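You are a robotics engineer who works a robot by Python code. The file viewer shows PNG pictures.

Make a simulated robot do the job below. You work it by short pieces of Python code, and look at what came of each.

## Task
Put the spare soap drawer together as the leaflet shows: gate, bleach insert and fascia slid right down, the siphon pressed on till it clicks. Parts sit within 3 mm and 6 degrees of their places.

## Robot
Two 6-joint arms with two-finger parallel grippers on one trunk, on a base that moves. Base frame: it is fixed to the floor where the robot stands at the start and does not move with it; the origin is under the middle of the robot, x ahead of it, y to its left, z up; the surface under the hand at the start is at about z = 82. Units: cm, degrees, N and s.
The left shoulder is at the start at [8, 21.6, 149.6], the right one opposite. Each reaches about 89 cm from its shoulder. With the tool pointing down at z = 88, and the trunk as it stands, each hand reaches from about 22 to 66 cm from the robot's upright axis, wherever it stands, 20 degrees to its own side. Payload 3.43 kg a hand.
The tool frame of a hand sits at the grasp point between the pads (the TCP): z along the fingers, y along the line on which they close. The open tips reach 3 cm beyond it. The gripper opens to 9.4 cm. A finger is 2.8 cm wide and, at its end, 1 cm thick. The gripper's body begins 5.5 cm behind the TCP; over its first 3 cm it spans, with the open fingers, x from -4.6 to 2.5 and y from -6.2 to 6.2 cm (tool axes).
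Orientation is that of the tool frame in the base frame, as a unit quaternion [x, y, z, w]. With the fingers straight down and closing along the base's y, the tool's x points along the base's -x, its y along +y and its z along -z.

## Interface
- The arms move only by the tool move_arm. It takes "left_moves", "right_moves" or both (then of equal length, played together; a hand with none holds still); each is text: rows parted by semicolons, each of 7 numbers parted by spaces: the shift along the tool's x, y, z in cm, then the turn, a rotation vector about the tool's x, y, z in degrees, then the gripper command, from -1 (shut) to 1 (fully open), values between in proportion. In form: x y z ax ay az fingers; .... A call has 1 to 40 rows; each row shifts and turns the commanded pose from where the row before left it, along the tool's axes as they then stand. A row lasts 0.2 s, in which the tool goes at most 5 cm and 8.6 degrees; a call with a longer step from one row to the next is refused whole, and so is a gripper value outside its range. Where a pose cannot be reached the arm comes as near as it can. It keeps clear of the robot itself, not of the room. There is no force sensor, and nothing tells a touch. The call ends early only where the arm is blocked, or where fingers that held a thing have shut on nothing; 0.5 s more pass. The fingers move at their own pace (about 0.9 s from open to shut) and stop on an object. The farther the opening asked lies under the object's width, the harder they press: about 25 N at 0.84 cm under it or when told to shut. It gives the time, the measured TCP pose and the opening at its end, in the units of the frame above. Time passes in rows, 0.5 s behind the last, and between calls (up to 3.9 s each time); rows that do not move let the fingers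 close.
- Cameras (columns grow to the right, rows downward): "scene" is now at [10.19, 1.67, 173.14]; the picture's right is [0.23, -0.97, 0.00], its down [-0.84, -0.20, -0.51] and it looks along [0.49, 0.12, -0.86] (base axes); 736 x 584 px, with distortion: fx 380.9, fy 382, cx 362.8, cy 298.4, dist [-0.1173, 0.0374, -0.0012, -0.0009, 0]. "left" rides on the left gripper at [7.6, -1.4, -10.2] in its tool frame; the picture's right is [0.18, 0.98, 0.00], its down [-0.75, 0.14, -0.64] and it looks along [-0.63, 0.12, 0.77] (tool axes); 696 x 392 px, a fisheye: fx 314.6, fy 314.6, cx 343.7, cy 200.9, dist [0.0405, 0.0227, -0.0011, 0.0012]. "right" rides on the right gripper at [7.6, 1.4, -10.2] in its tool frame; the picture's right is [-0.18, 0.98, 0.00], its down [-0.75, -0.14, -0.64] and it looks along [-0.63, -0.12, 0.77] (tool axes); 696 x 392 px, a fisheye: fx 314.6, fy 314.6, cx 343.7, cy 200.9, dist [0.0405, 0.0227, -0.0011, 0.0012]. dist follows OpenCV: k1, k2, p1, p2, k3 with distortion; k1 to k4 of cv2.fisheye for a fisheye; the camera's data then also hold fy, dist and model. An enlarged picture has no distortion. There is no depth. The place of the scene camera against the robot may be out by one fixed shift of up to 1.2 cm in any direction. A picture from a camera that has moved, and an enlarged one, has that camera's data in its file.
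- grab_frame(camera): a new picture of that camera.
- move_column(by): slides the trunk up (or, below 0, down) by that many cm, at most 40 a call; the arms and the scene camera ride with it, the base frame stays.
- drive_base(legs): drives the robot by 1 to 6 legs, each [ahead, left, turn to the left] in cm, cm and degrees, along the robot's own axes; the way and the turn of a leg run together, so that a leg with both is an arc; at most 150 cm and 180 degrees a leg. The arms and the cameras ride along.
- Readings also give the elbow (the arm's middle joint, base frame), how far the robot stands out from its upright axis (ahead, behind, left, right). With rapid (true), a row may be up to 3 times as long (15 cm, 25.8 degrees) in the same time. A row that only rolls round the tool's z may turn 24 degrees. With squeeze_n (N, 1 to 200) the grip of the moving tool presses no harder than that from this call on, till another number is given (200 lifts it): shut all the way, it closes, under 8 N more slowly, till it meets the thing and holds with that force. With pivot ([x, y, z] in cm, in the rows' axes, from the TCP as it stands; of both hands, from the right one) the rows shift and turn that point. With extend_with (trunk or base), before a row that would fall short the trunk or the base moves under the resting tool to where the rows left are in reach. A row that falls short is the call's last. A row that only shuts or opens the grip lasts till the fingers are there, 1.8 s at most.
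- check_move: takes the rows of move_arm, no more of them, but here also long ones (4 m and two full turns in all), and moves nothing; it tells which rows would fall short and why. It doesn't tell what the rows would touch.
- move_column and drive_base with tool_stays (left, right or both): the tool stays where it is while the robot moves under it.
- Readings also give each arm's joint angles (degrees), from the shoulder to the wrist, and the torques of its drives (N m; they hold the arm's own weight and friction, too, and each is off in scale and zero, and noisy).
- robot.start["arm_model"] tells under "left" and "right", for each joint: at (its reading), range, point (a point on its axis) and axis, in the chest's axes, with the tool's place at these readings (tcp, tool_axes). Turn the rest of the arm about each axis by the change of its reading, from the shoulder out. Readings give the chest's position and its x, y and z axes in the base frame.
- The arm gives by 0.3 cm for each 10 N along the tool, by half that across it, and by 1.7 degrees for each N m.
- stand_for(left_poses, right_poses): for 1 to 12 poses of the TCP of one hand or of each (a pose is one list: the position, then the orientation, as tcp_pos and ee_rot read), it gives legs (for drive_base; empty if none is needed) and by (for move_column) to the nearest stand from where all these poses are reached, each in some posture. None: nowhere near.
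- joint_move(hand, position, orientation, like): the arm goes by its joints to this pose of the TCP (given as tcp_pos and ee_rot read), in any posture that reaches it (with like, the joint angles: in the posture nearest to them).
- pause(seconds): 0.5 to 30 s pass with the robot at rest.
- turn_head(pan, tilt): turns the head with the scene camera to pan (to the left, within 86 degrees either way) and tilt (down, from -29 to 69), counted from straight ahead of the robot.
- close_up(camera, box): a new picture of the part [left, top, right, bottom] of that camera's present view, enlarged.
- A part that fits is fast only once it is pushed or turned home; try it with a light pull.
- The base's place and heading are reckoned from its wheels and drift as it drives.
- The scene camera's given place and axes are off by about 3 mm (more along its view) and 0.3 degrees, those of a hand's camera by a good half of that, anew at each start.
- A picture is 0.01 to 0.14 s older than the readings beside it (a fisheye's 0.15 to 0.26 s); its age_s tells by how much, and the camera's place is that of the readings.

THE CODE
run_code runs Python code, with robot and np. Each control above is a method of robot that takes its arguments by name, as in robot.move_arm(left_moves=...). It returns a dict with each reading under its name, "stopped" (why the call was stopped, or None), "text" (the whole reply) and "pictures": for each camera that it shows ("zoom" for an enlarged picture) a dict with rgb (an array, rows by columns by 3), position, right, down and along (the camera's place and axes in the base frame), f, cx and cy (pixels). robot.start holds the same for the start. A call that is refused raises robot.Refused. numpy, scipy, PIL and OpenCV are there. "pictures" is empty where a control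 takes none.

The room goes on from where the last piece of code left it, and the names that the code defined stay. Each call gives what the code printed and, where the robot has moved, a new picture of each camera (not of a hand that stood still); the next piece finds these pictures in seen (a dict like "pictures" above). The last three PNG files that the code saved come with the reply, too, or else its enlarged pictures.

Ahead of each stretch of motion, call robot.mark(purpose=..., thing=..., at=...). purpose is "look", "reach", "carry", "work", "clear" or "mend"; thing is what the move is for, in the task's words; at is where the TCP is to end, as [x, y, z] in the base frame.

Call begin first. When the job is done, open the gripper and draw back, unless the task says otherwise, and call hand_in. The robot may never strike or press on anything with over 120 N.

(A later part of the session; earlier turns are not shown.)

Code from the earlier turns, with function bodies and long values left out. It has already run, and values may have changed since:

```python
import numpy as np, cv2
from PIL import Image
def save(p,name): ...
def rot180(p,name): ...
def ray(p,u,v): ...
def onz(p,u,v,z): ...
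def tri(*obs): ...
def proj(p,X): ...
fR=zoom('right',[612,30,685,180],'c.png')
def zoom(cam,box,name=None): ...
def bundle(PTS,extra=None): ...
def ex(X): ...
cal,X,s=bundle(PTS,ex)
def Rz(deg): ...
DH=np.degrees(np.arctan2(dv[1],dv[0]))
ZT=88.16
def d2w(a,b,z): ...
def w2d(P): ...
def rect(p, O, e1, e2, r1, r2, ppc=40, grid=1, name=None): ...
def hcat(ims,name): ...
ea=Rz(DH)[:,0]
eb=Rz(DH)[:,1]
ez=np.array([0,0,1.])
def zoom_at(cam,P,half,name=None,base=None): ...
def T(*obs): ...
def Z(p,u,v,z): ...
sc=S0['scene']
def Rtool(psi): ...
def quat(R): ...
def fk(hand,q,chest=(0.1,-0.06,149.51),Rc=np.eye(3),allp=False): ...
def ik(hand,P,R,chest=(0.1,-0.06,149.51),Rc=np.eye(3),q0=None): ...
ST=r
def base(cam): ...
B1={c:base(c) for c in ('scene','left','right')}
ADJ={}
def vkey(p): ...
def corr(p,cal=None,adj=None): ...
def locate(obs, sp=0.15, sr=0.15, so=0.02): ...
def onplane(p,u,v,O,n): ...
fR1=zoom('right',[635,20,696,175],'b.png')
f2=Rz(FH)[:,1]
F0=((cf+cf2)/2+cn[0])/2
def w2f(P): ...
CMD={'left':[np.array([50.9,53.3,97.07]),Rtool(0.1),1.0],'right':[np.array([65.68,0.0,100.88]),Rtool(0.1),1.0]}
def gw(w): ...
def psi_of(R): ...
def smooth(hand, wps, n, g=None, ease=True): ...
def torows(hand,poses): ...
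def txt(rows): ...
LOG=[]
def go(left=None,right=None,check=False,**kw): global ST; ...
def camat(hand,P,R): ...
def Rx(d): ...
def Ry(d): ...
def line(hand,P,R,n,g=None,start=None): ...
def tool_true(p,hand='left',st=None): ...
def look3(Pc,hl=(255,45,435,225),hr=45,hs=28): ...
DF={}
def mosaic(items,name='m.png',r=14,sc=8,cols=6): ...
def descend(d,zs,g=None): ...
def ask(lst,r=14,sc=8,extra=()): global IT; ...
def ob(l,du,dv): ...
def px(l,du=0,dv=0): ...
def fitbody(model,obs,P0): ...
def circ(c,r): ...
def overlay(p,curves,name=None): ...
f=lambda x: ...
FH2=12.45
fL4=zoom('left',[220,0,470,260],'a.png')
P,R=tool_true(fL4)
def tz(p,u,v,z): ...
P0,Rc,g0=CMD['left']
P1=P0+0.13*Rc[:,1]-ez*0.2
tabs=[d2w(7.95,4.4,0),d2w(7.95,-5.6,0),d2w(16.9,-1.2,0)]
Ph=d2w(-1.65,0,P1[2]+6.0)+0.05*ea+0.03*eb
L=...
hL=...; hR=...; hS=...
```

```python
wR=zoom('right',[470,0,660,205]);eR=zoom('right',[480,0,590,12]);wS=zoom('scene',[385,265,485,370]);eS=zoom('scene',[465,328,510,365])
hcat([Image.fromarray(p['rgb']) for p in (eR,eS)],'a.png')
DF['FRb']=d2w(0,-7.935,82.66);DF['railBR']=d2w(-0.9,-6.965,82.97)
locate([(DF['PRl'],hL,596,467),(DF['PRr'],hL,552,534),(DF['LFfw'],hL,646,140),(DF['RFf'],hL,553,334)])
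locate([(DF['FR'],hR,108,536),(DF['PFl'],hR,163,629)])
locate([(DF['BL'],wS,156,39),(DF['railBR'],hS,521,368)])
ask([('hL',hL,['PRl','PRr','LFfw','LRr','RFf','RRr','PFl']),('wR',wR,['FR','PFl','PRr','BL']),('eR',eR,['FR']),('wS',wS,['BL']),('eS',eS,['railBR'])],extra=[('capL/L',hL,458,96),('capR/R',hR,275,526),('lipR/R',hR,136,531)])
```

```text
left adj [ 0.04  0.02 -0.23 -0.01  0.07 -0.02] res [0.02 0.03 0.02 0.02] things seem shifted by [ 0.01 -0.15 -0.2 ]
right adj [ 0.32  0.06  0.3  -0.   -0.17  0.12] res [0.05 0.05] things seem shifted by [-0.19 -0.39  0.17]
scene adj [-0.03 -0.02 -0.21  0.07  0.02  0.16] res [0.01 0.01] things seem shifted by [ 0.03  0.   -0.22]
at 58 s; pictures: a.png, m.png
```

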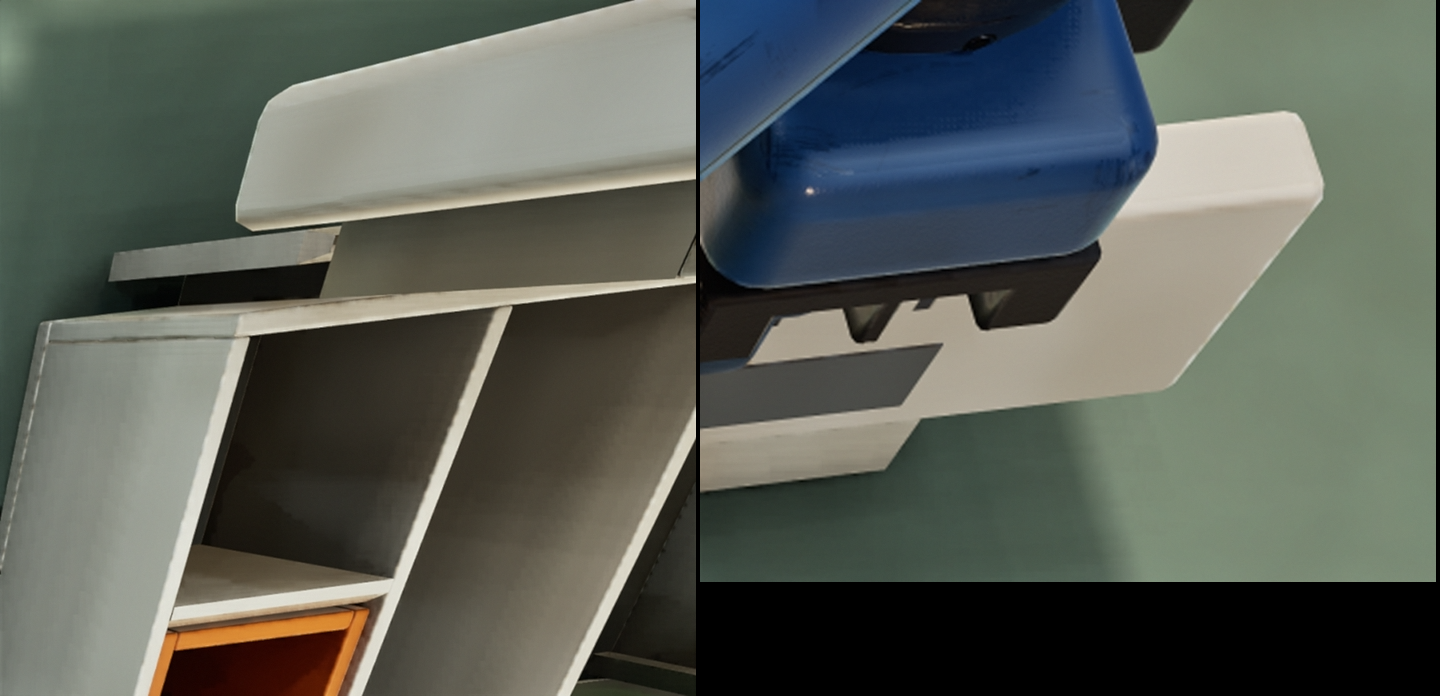

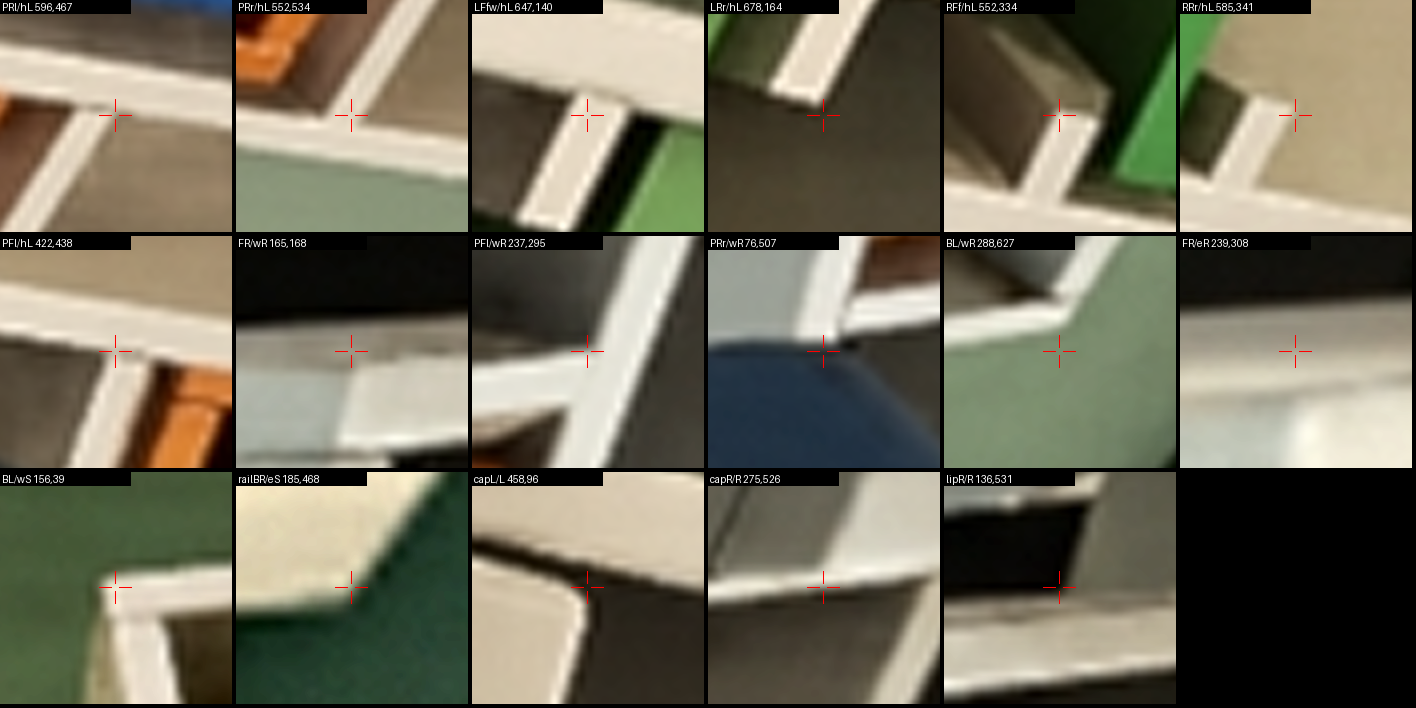

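```python
locate([ob('PRl/hL',-.3,-.5),ob('PRr/hL',.5,.5),ob('LFfw/hL',-1.2,-3),ob('LRr/hL',-.6,-1.2),ob('RFf/hL',0,-.8),ob('RRr/hL',-.4,-1.5),ob('PFl/hL',-.7,.5)])
locate([ob('FR/wR',.4,1.5),ob('PFl/wR',.8,-.5),ob('PRr/wR',1.8,-1.8),ob('BL/wR',.7,-3.5),ob('FR/eR',.5,6),(DF['PFl'],eR,393,578),(DF['PFr'],eR,175,607),(DF['FRb'],eR,40,323),(DF['railBR'],eR,115,253)])
locate([ob('BL/wS',-1.7,-1.2),ob('railBR/eS',0,1.5)])
print('rail from eR',[w2d(onplane(eR,u,v,d2w(0,-6.965,0),eb)) for u,v in ((115,253),(108,283),(300,264),(306,230))])
print('channel side',[w2d(onplane(eR,u,v,d2w(0,-7.535,0),eb)) for u,v in ((320,298),(341,226),(678,276))],w2d(onplane(*px('capR/R',.3,-2.3),d2w(0,-7.535,0),eb)))
print('panel end',[w2d(onplane(eR,u,v,d2w(0,-9.3,0),eb)) for u,v in ((250,231),(690,181),(300,84),(630,1))])
zc=88.76+6.05
print('cap L',w2d(Z(*px('capL/L',.7,0),zc)),[w2d(Z(hL,u,v,zc)) for u,v in ((376,384),(311,610))])
print('cap rear edge R',[w2d(Z(hR,u,v,zc)) for u,v in ((275.3,523.7),(458,504))])
print('grey on tray',[w2f(onplane(p,u,v,F0-2.33*f2,f2)) for p,u,v in ((fR,183,540),(fR,129,519),(fR1,470,602),(fR1,435,594))])
print('grey now',[w2d(onplane(eS,u,v,d2w(-2.36,0,0),ea)) for u,v in ((245,342),(203,405),(2,428))],w2d(onplane(hS,270,367,d2w(-2.36,0,0),ea)))
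hcat([rect(eR,d2w(0,-7.535,0),ea,ez,(-3,1.5),(82,96),ppc=60),rect(hL,d2w(0,0,zc),ea,eb,(-3,1.5),(-8,9),ppc=50),rect(hS,d2w(-2.36,0,0),-eb,ez,(-7,11),(85,98),ppc=45)],'a.png')
```

```text
left adj [ 0.11  0.02 -0.12  0.06  0.03  0.13] res [0.01 0.01 0.01 0.02 0.01 0.01 0.02] things seem shifted by [-0.08 -0.13 -0.11]
right adj [ 0.08  0.18  0.   -0.02 -0.24  0.23] res [0.03 0.02 0.02 0.01 0.02 0.01 0.02 0.02 0.03] things seem shifted by [-0.23 -0.09 -0.11]
scene adj [ 0.03 -0.02  0.07  0.06  0.04  0.14] res [0.01 0.01] things seem shifted by [-0.11  0.06  0.02]
rail from eR [array([-0.89, -6.97, 83.03]), array([-0.47, -6.97, 83.02]), array([-0.51, -6.97, 87.87]), array([-0.9 , -6.97, 87.79])]
channel side [array([-0.11, -7.54, 89.23]), array([-0.9 , -7.54, 89.2 ]), array([-0.14, -7.54, 94.59])] [-0.14 -7.54 95.06]
panel end [array([-0.96, -9.3 , 89.71]), array([-0.94, -9.3 , 95.91]), array([-2.37, -9.3 , 89.89]), array([-2.39, -9.3 , 94.41])]
cap L [-0.03  7.6  94.81] [array([-0.02,  1.57, 94.81]), array([ 0.  , -7.45, 94.81])]
cap rear edge R [array([-0.13, -7.26, 94.81]), array([-0.08, -0.74, 94.81])]
grey on tray [array([ 4.84, -2.33, 86.45]), array([ 4.99, -2.33, 84.03]), array([ 4.83, -2.33, 86.44]), array([ 5.02, -2.33, 84.15])]
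grey now [array([-2.36, -4.97, 92.36]), array([-2.36, -5.  , 89.94]), array([-2.36, -1.95, 89.98])] [-2.36  3.21 90.13]
at 58 s; pictures: a.png
```

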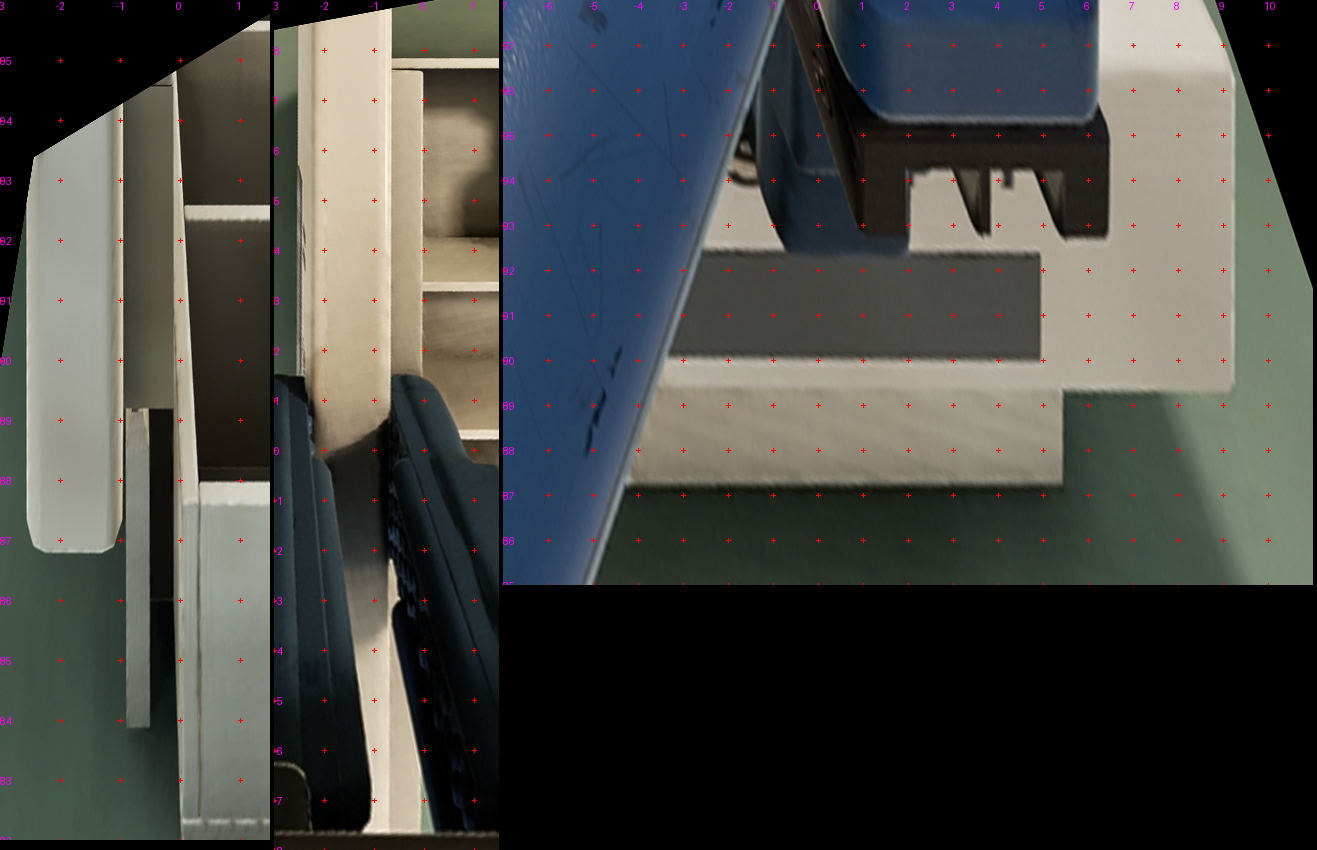

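```python
L=descend(-0.02*ea-0.08*eb,[0.3,0.7,1.1,1.6,2.1]);L=[(p,Rz(0.15)@r,g) for p,r,g in L]
robot.mark(purpose='work',thing='fascia',at=list(map(float,L[-1][0]-ez*4.3)))
go(L)
if LOG[-1][2][2]<0.35 and ST['stopped'] is None and ST['left_joint torques'][1]>13:
    go(descend(np.zeros(3),[0.7,1.6,2.5,3.3,3.9,4.25,4.45]))
hL=zoom('left',[200,0,520,260],'a.png');eR2=zoom('right',[480,0,590,12],'b.png');hS=zoom('scene',[400,310,505,385],'c.png')
```

```text
left cmd [50.9  -3.81 95.35] -69.54 err [-0.17 -0.14  0.07] rot err [0.13 0.19 0.07] grip 1.39 q [-42.2, 20.0, 0.0, 89.6, 0.0, -109.8, -27.5] tau [1.38, 16.67, -0.39, 6.65, 0.08, -0.06, 0.1]
stopped None chest [8.03, 6.12, 141.58] t 59.4
left cmd [50.9  -3.81 90.9 ] -69.54 err [-0.08 -0.    0.17] rot err [0.22 0.12 0.07] grip 1.39 q [-42.2, 18.9, 0.0, 83.4, -0.1, -102.4, -27.5] tau [-0.13, 14.52, -0.12, 5.6, 0.02, 0.0, 0.13]
stopped None chest [7.95, 6.0, 141.52] t 61.1
at 61 s; pictures: scene, left, a.png, b.png, c.png
```

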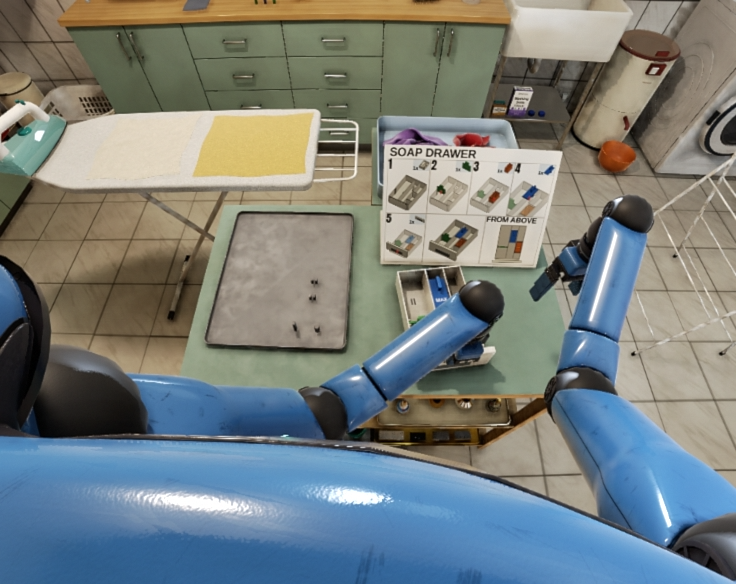

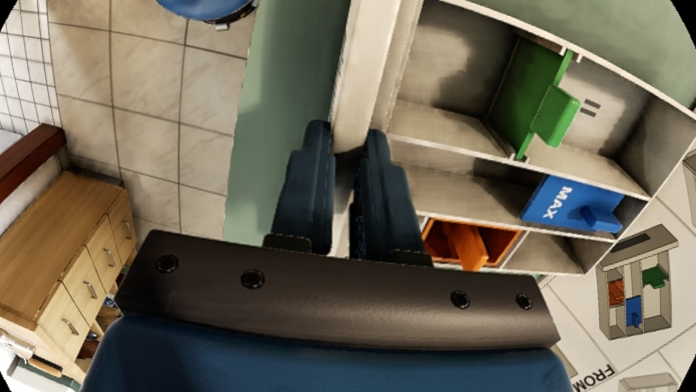

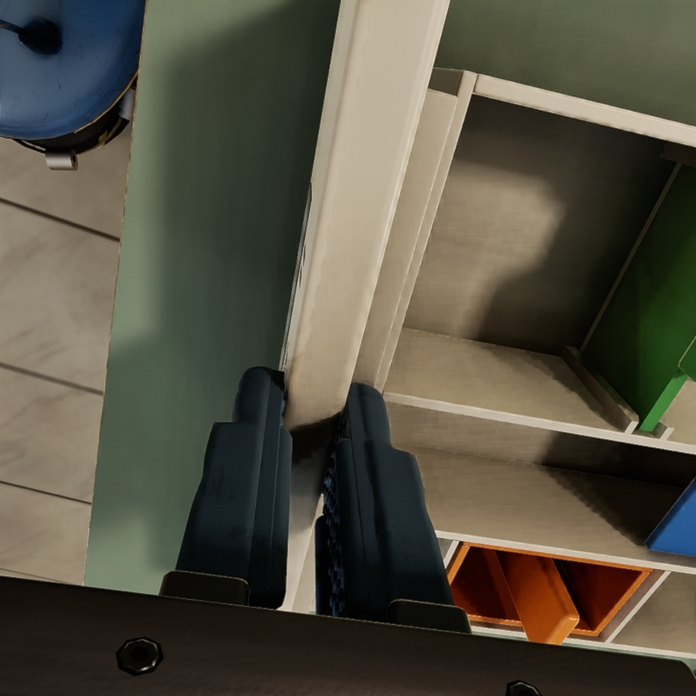

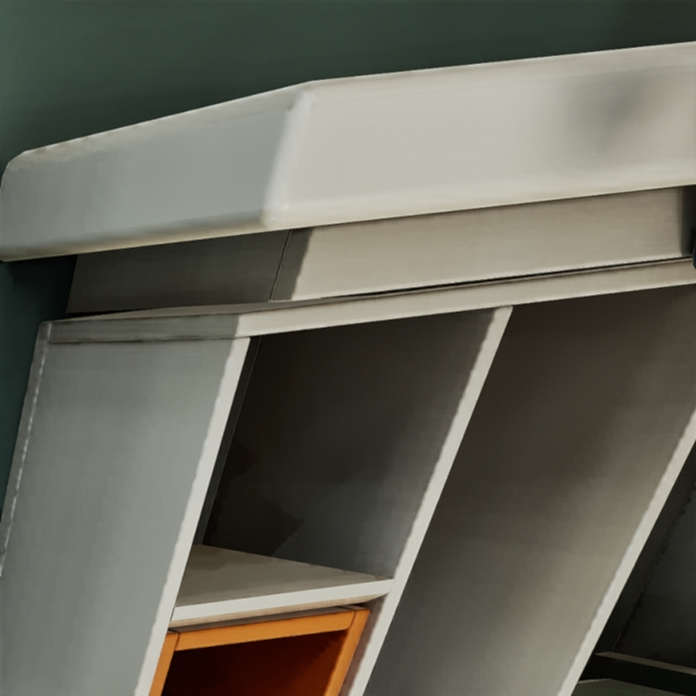

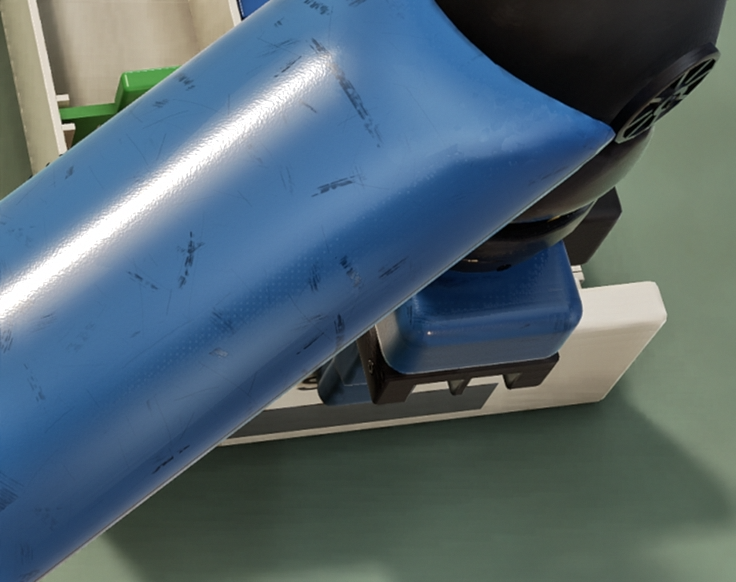

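```python
locate([(DF['FR'],eR2,239.5,314.5),(DF['PFl'],eR2,393,578.5),(DF['PFr'],eR2,175,607.5),(DF['FRb'],eR2,40,323.5)])
print('channel: bottom, cap underside, cap top',[w2d(onplane(eR2,u,v,d2w(0,-7.535,0),eb)) for u,v in ((66,313),(78,255),(270,300),(290,230),(290,300),(312,228))])
hcat([rect(p,d2w(0,-7.535,0),ea,ez,(-3,1.5),(81.5,91),ppc=70) for p in (eR,eR2)],'a.png')
```

```text
right adj [ 0.07  0.11  0.09  0.06 -0.12  0.19] res [0.02 0.02 0.02 0.02] things seem shifted by [-0.15 -0.12 -0.01]
channel: bottom, cap underside, cap top [array([-0.1 , -7.54, 82.78]), array([-0.93, -7.53, 82.77]), array([-0.13, -7.53, 88.18]), array([-0.93, -7.54, 88.17]), array([-0.12, -7.54, 88.61]), array([-0.93, -7.54, 88.62])]
at 61 s; pictures: a.png
```

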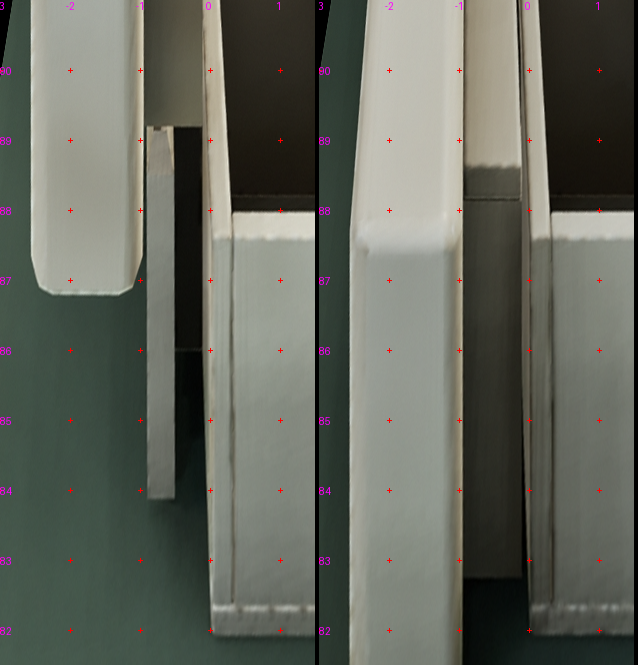

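```python
P0,Rc,_=CMD['left'];Pe=np.array([59.5,26,96.5]);ps=psi_of(Rc)
robot.mark(purpose='clear',thing='fascia',at=list(map(float,Pe)))
L=[(P0,Rc,gw(3.6))]+smooth('left',[(P0+ez*3.2,ps,2.5),(P0+np.array([2.0,4.0,5.8]),ps,5),(Pe,ps,11)],12,g=1.0)
go(L,check=True);go(L)
dS7=zoom('scene',[385,262,495,378],'a.png');wR7=zoom('right',[470,0,660,205],'b.png');lL7=zoom('left',[200,100,470,260],'c.png')
```

```text
left 13 max step 5.57 0.0
every row is in reach
Traceback (most recent call last):
  File "code59", line 4, in <module>
    go(L,check=True);go(L)
                     ~~^^^
  File "code22", line 30, in go
    ST=robot.move_arm(**a,**kw)
Refused: row 11 steps farther than a row can; nothing moved
at 61 s; pictures: scene
```

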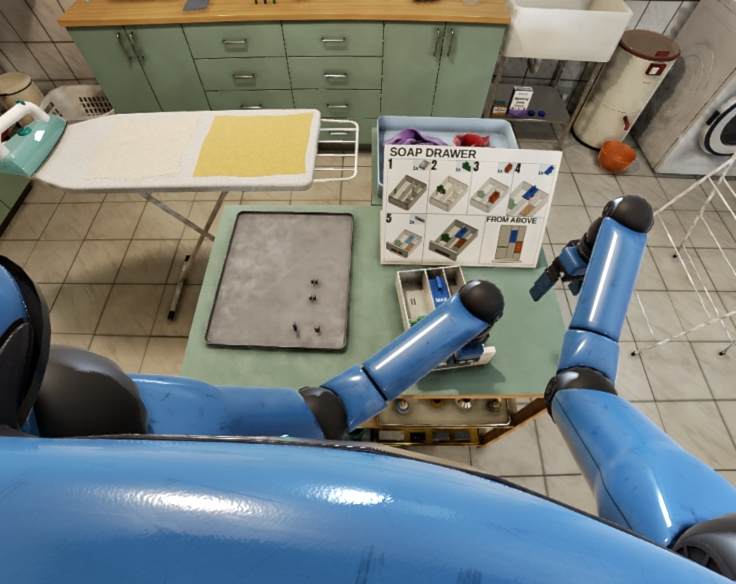

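```python
L=[(P0,Rc,gw(3.6))]+smooth('left',[(P0+ez*3.2,ps,2.5),(P0+np.array([2.0,4.0,5.8]),ps,5),(Pe,ps,13)],14,g=1.0)
go(L,check=True);go(L)
dS7=zoom('scene',[385,262,495,378],'a.png');wR7=zoom('right',[470,0,660,205],'b.png')
```

```text
left 15 max step 4.18 0.0
every row is in reach
left cmd [59.5 26.  96.5] -69.54 err [-0.21 -0.16  0.04] rot err [0. 0. 0.] grip 9.41 q [-2.3, 15.0, 0.0, 99.0, 0.0, -114.0, -67.4] tau [-0.47, 14.56, -0.02, 6.97, -0.17, -0.01, 0.18]
stopped None chest [7.88, 6.07, 141.54] t 64.9
at 65 s; pictures: scene, left, a.png, b.png
```

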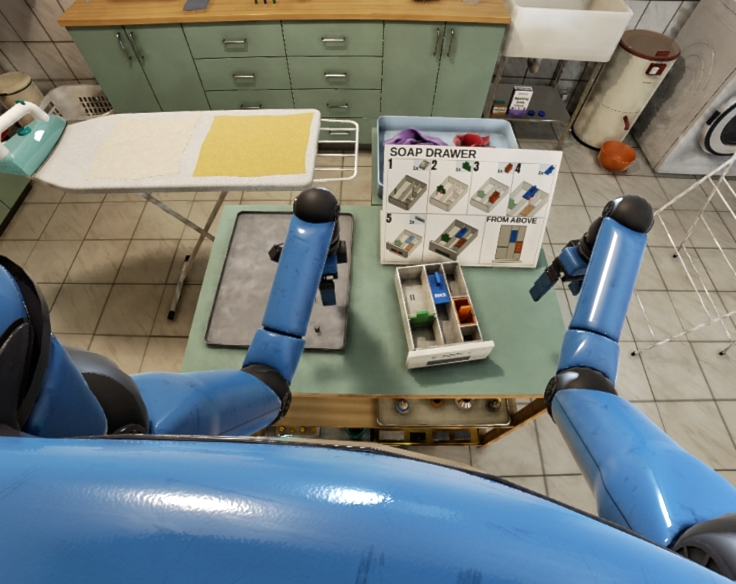

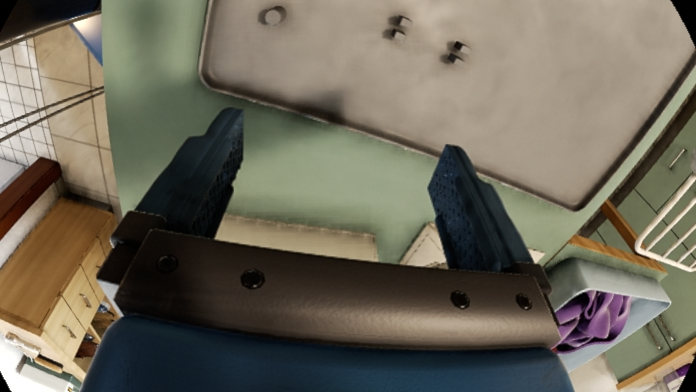

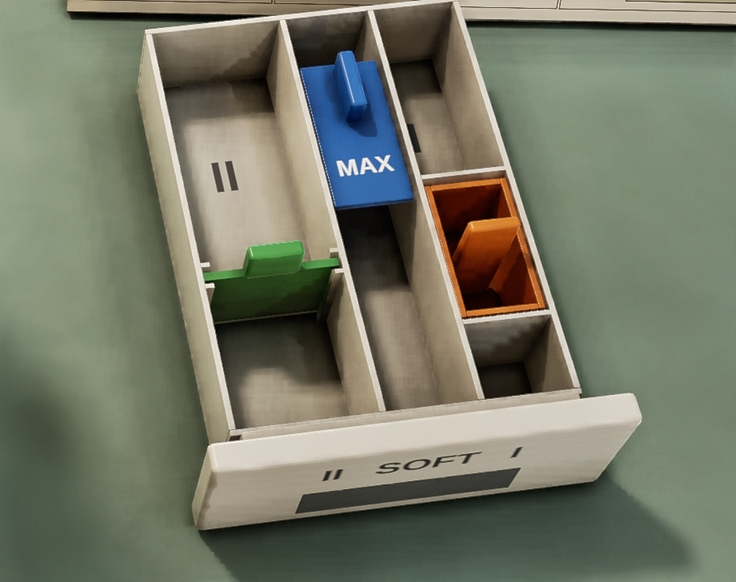

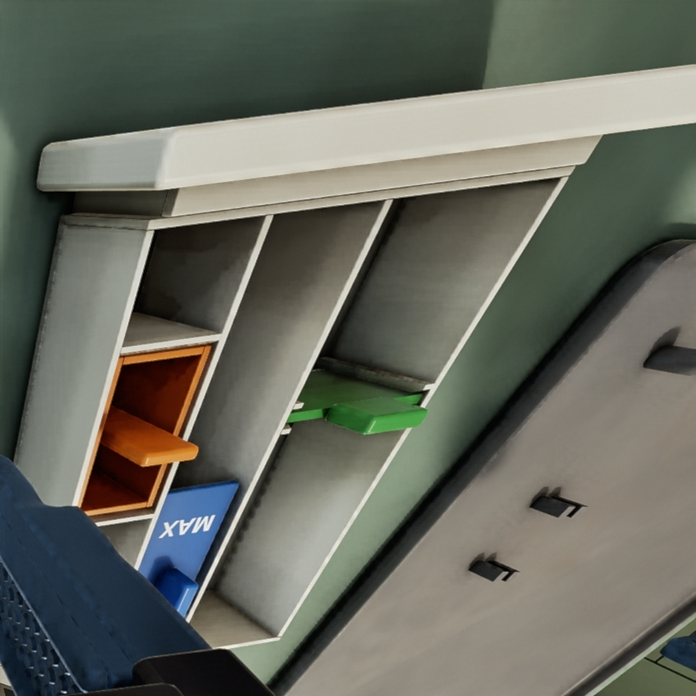

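```python
print('before',[proj(corr(dS7),X[k])[0] for k in ('BL','BR')])
MD={k:w2d(v)-np.array([0,0,ZT]) for k,v in DF.items()}
for p in (dS7,wR7): ADJ.pop(vkey(p),None)
dS8=zoom('scene',[385,252,500,375]);eR3=zoom('right',[480,0,570,90]);mR=zoom('right',[495,50,620,190])
ADJ[vkey(wR7)]=np.array([0.06,0.15,0.05,0.03,-0.12,0.17])
print('drawer pose in its first frame');fitbody(MD,[('BL',(dS7,146,30)),('BL',(wR7,279,640)),('PFl',(wR7,221,333)),('PFr',(wR7,121,349)),('PFl',(dS7,464,325)),('PFr',(dS7,551,316)),('PRr',(dS7,502,166)),('FR',(wR7,149,219))],[0,0,ZT])
locate([(DF['BL'],dS7,146,30),(DF['PFl'],dS7,464,325),(DF['PFr'],dS7,551,316),(DF['PRr'],dS7,502,166)],sp=2,sr=.5)
locate([(DF['BL'],wR7,279,640),(DF['PFl'],wR7,221,333),(DF['PFr'],wR7,121,349),(DF['FR'],wR7,149,219),(DF['FL'],wR7,574,167)],sp=2,sr=.5)
ask([('S',dS8,['BL','BR','PFl','PRr','PRl','LFf']),('R',mR,['PFl','PFr','PRl','RFf','RRr']),('w',wR7,['BL','FL']),('e',eR3,['FR','FRb'])])
hcat([Image.fromarray(p['rgb']) for p in (dS8,mR)],'a.png');save(eR3,'b.png')
```

```text
before [array([151.66,  47.91]), array([465.99,  16.23])]
drawer pose in its first frame
body [ 1.27 -0.05 88.13  0.78  0.33  0.44] res [0.08 0.06 0.02 0.11 0.06 0.1  0.07 0.  ]
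scene adj [-1.35 -0.05 -0.74 -0.57  0.94  0.38] res [0.02 0.01 0.06 0.07] things seem shifted by [ 1.34  0.41 -0.45]
right adj [ 0.09 -0.87 -0.94  0.12 -0.48  0.38] res [0.01 0.03 0.05 0.04 0.03] things seem shifted by [ 1.05  0.35 -0.13]
at 65 s; pictures: m.png, a.png, b.png
```

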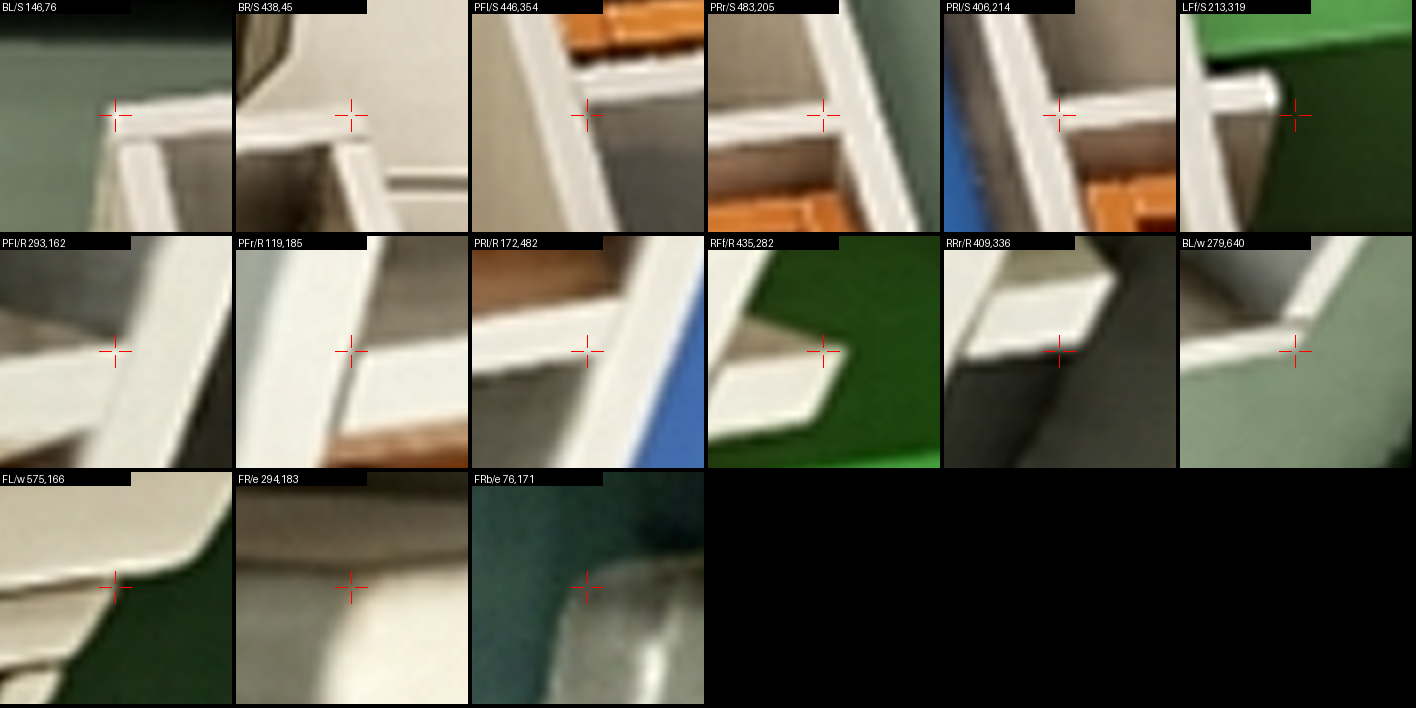

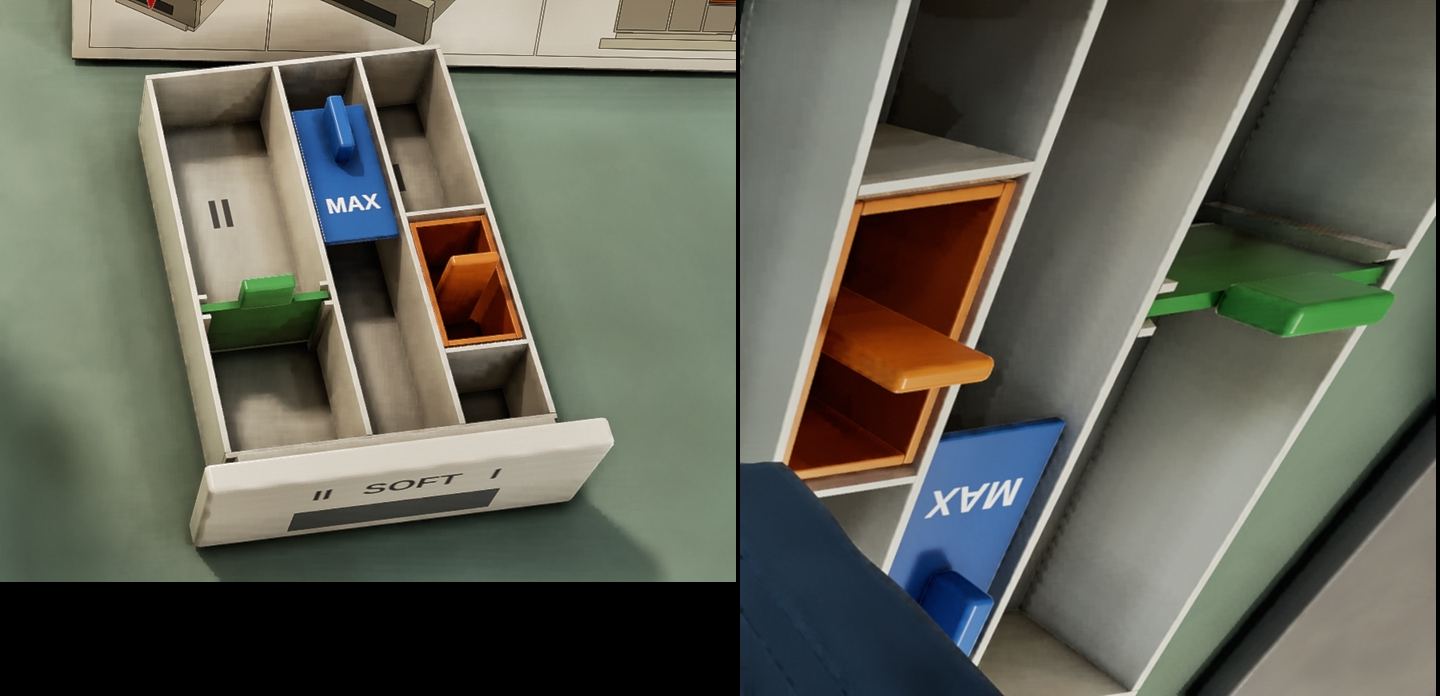

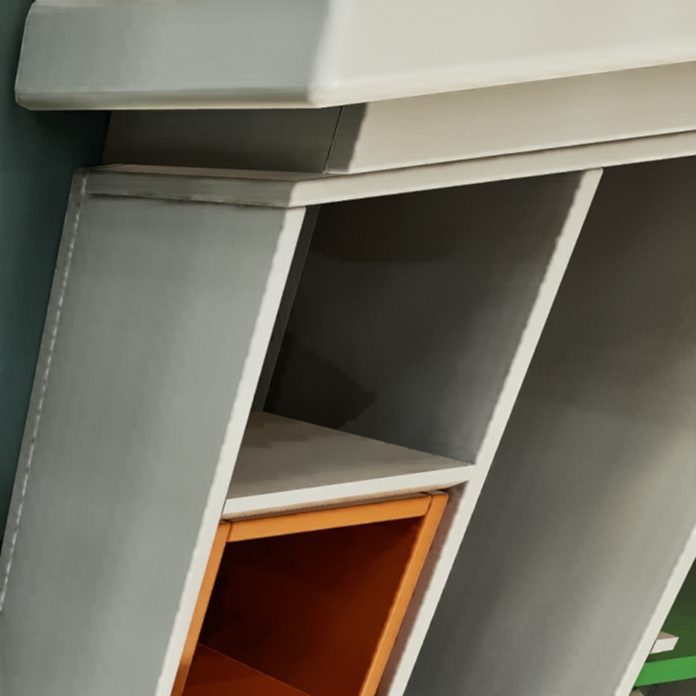

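```python
locate([ob('BL/S',-.7,-1),ob('BR/S',.8,-1),ob('PFl/S',0,-1.3),ob('PRr/S',.3,-1.7),ob('PRl/S',-1,-1.8),ob('LFf/S',-3,-1)],sp=2,sr=.5)
locate([ob('PFl/R',1,-1.3),ob('PFr/R',.7,-.6),ob('PRl/R',1.3,.5),ob('RFf/R',3.2,-.3),ob('RRr/R',2.5,-.7),ob('BL/w',0,-.5),ob('FL/w',.5,-1),ob('FR/e',1,-2),ob('FRb/e',-1,-2)],sp=2,sr=.5)
for nm,o in {'siphon X (was 12.51,-2.54,87.84)':[(dS8,381,209),(mR,194,490)],'siphon M':[(dS8,328,214),(mR,284,478)],'insert corner (87.95)':[(dS8,446,346),(mR,277,181)],'insert rear corner':[(dS8,410,222),(mR,173,462)]}.items():
    x,r=T(*o);print(nm,w2d(x),r)
print('gate top front edge',[w2d(onplane(dS8,u,v,d2w(7.75,0,0),ea)) for u,v in ((215,312),(320,299.5))])
print('fascia cap underside',[w2d(onplane(eR3,u,v,d2w(0,-7.535,0),eb)) for u,v in ((324,173),(341,106))],'left end',w2d(T((wR7,586,163),(dS8,237,457))[0]),'right end',w2d(T((eR3,347,173),(dS8,550,417))[0]))
```

```text
scene adj [-0.1   1.11 -0.51  0.12  0.23  0.37] res [0.02 0.01 0.03 0.02 0.   0.02] things seem shifted by [1.1  0.53 0.02]
right adj [ 0.07 -0.97 -0.86  0.02 -0.41  0.51] res [0.   0.02 0.   0.03 0.03 0.02 0.02 0.01 0.01] things seem shifted by [ 1.03  0.3  -0.06]
siphon X (was 12.51,-2.54,87.84) [12.45 -2.55 87.83] [0.02, 0.02]
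siphon M [12.52  0.16 87.81] [0.03, 0.03]
insert corner (87.95) [ 4.4  -3.74 88.06] [0.01, 0.01]
insert rear corner [11.34 -3.73 88.06] [0.02, 0.02]
gate top front edge [array([ 7.75,  6.89, 87.81]), array([ 7.75,  1.66, 87.85])]
fascia cap underside [array([-0.05, -7.54, 88.14]), array([-0.77, -7.53, 88.11])] left end [-0.13  7.5  88.66] right end [-0.05 -7.47 88.51]
at 65 s; pictures: none, as the robot has not moved
```

Request:
hand_in()

```text
Handed in.
```

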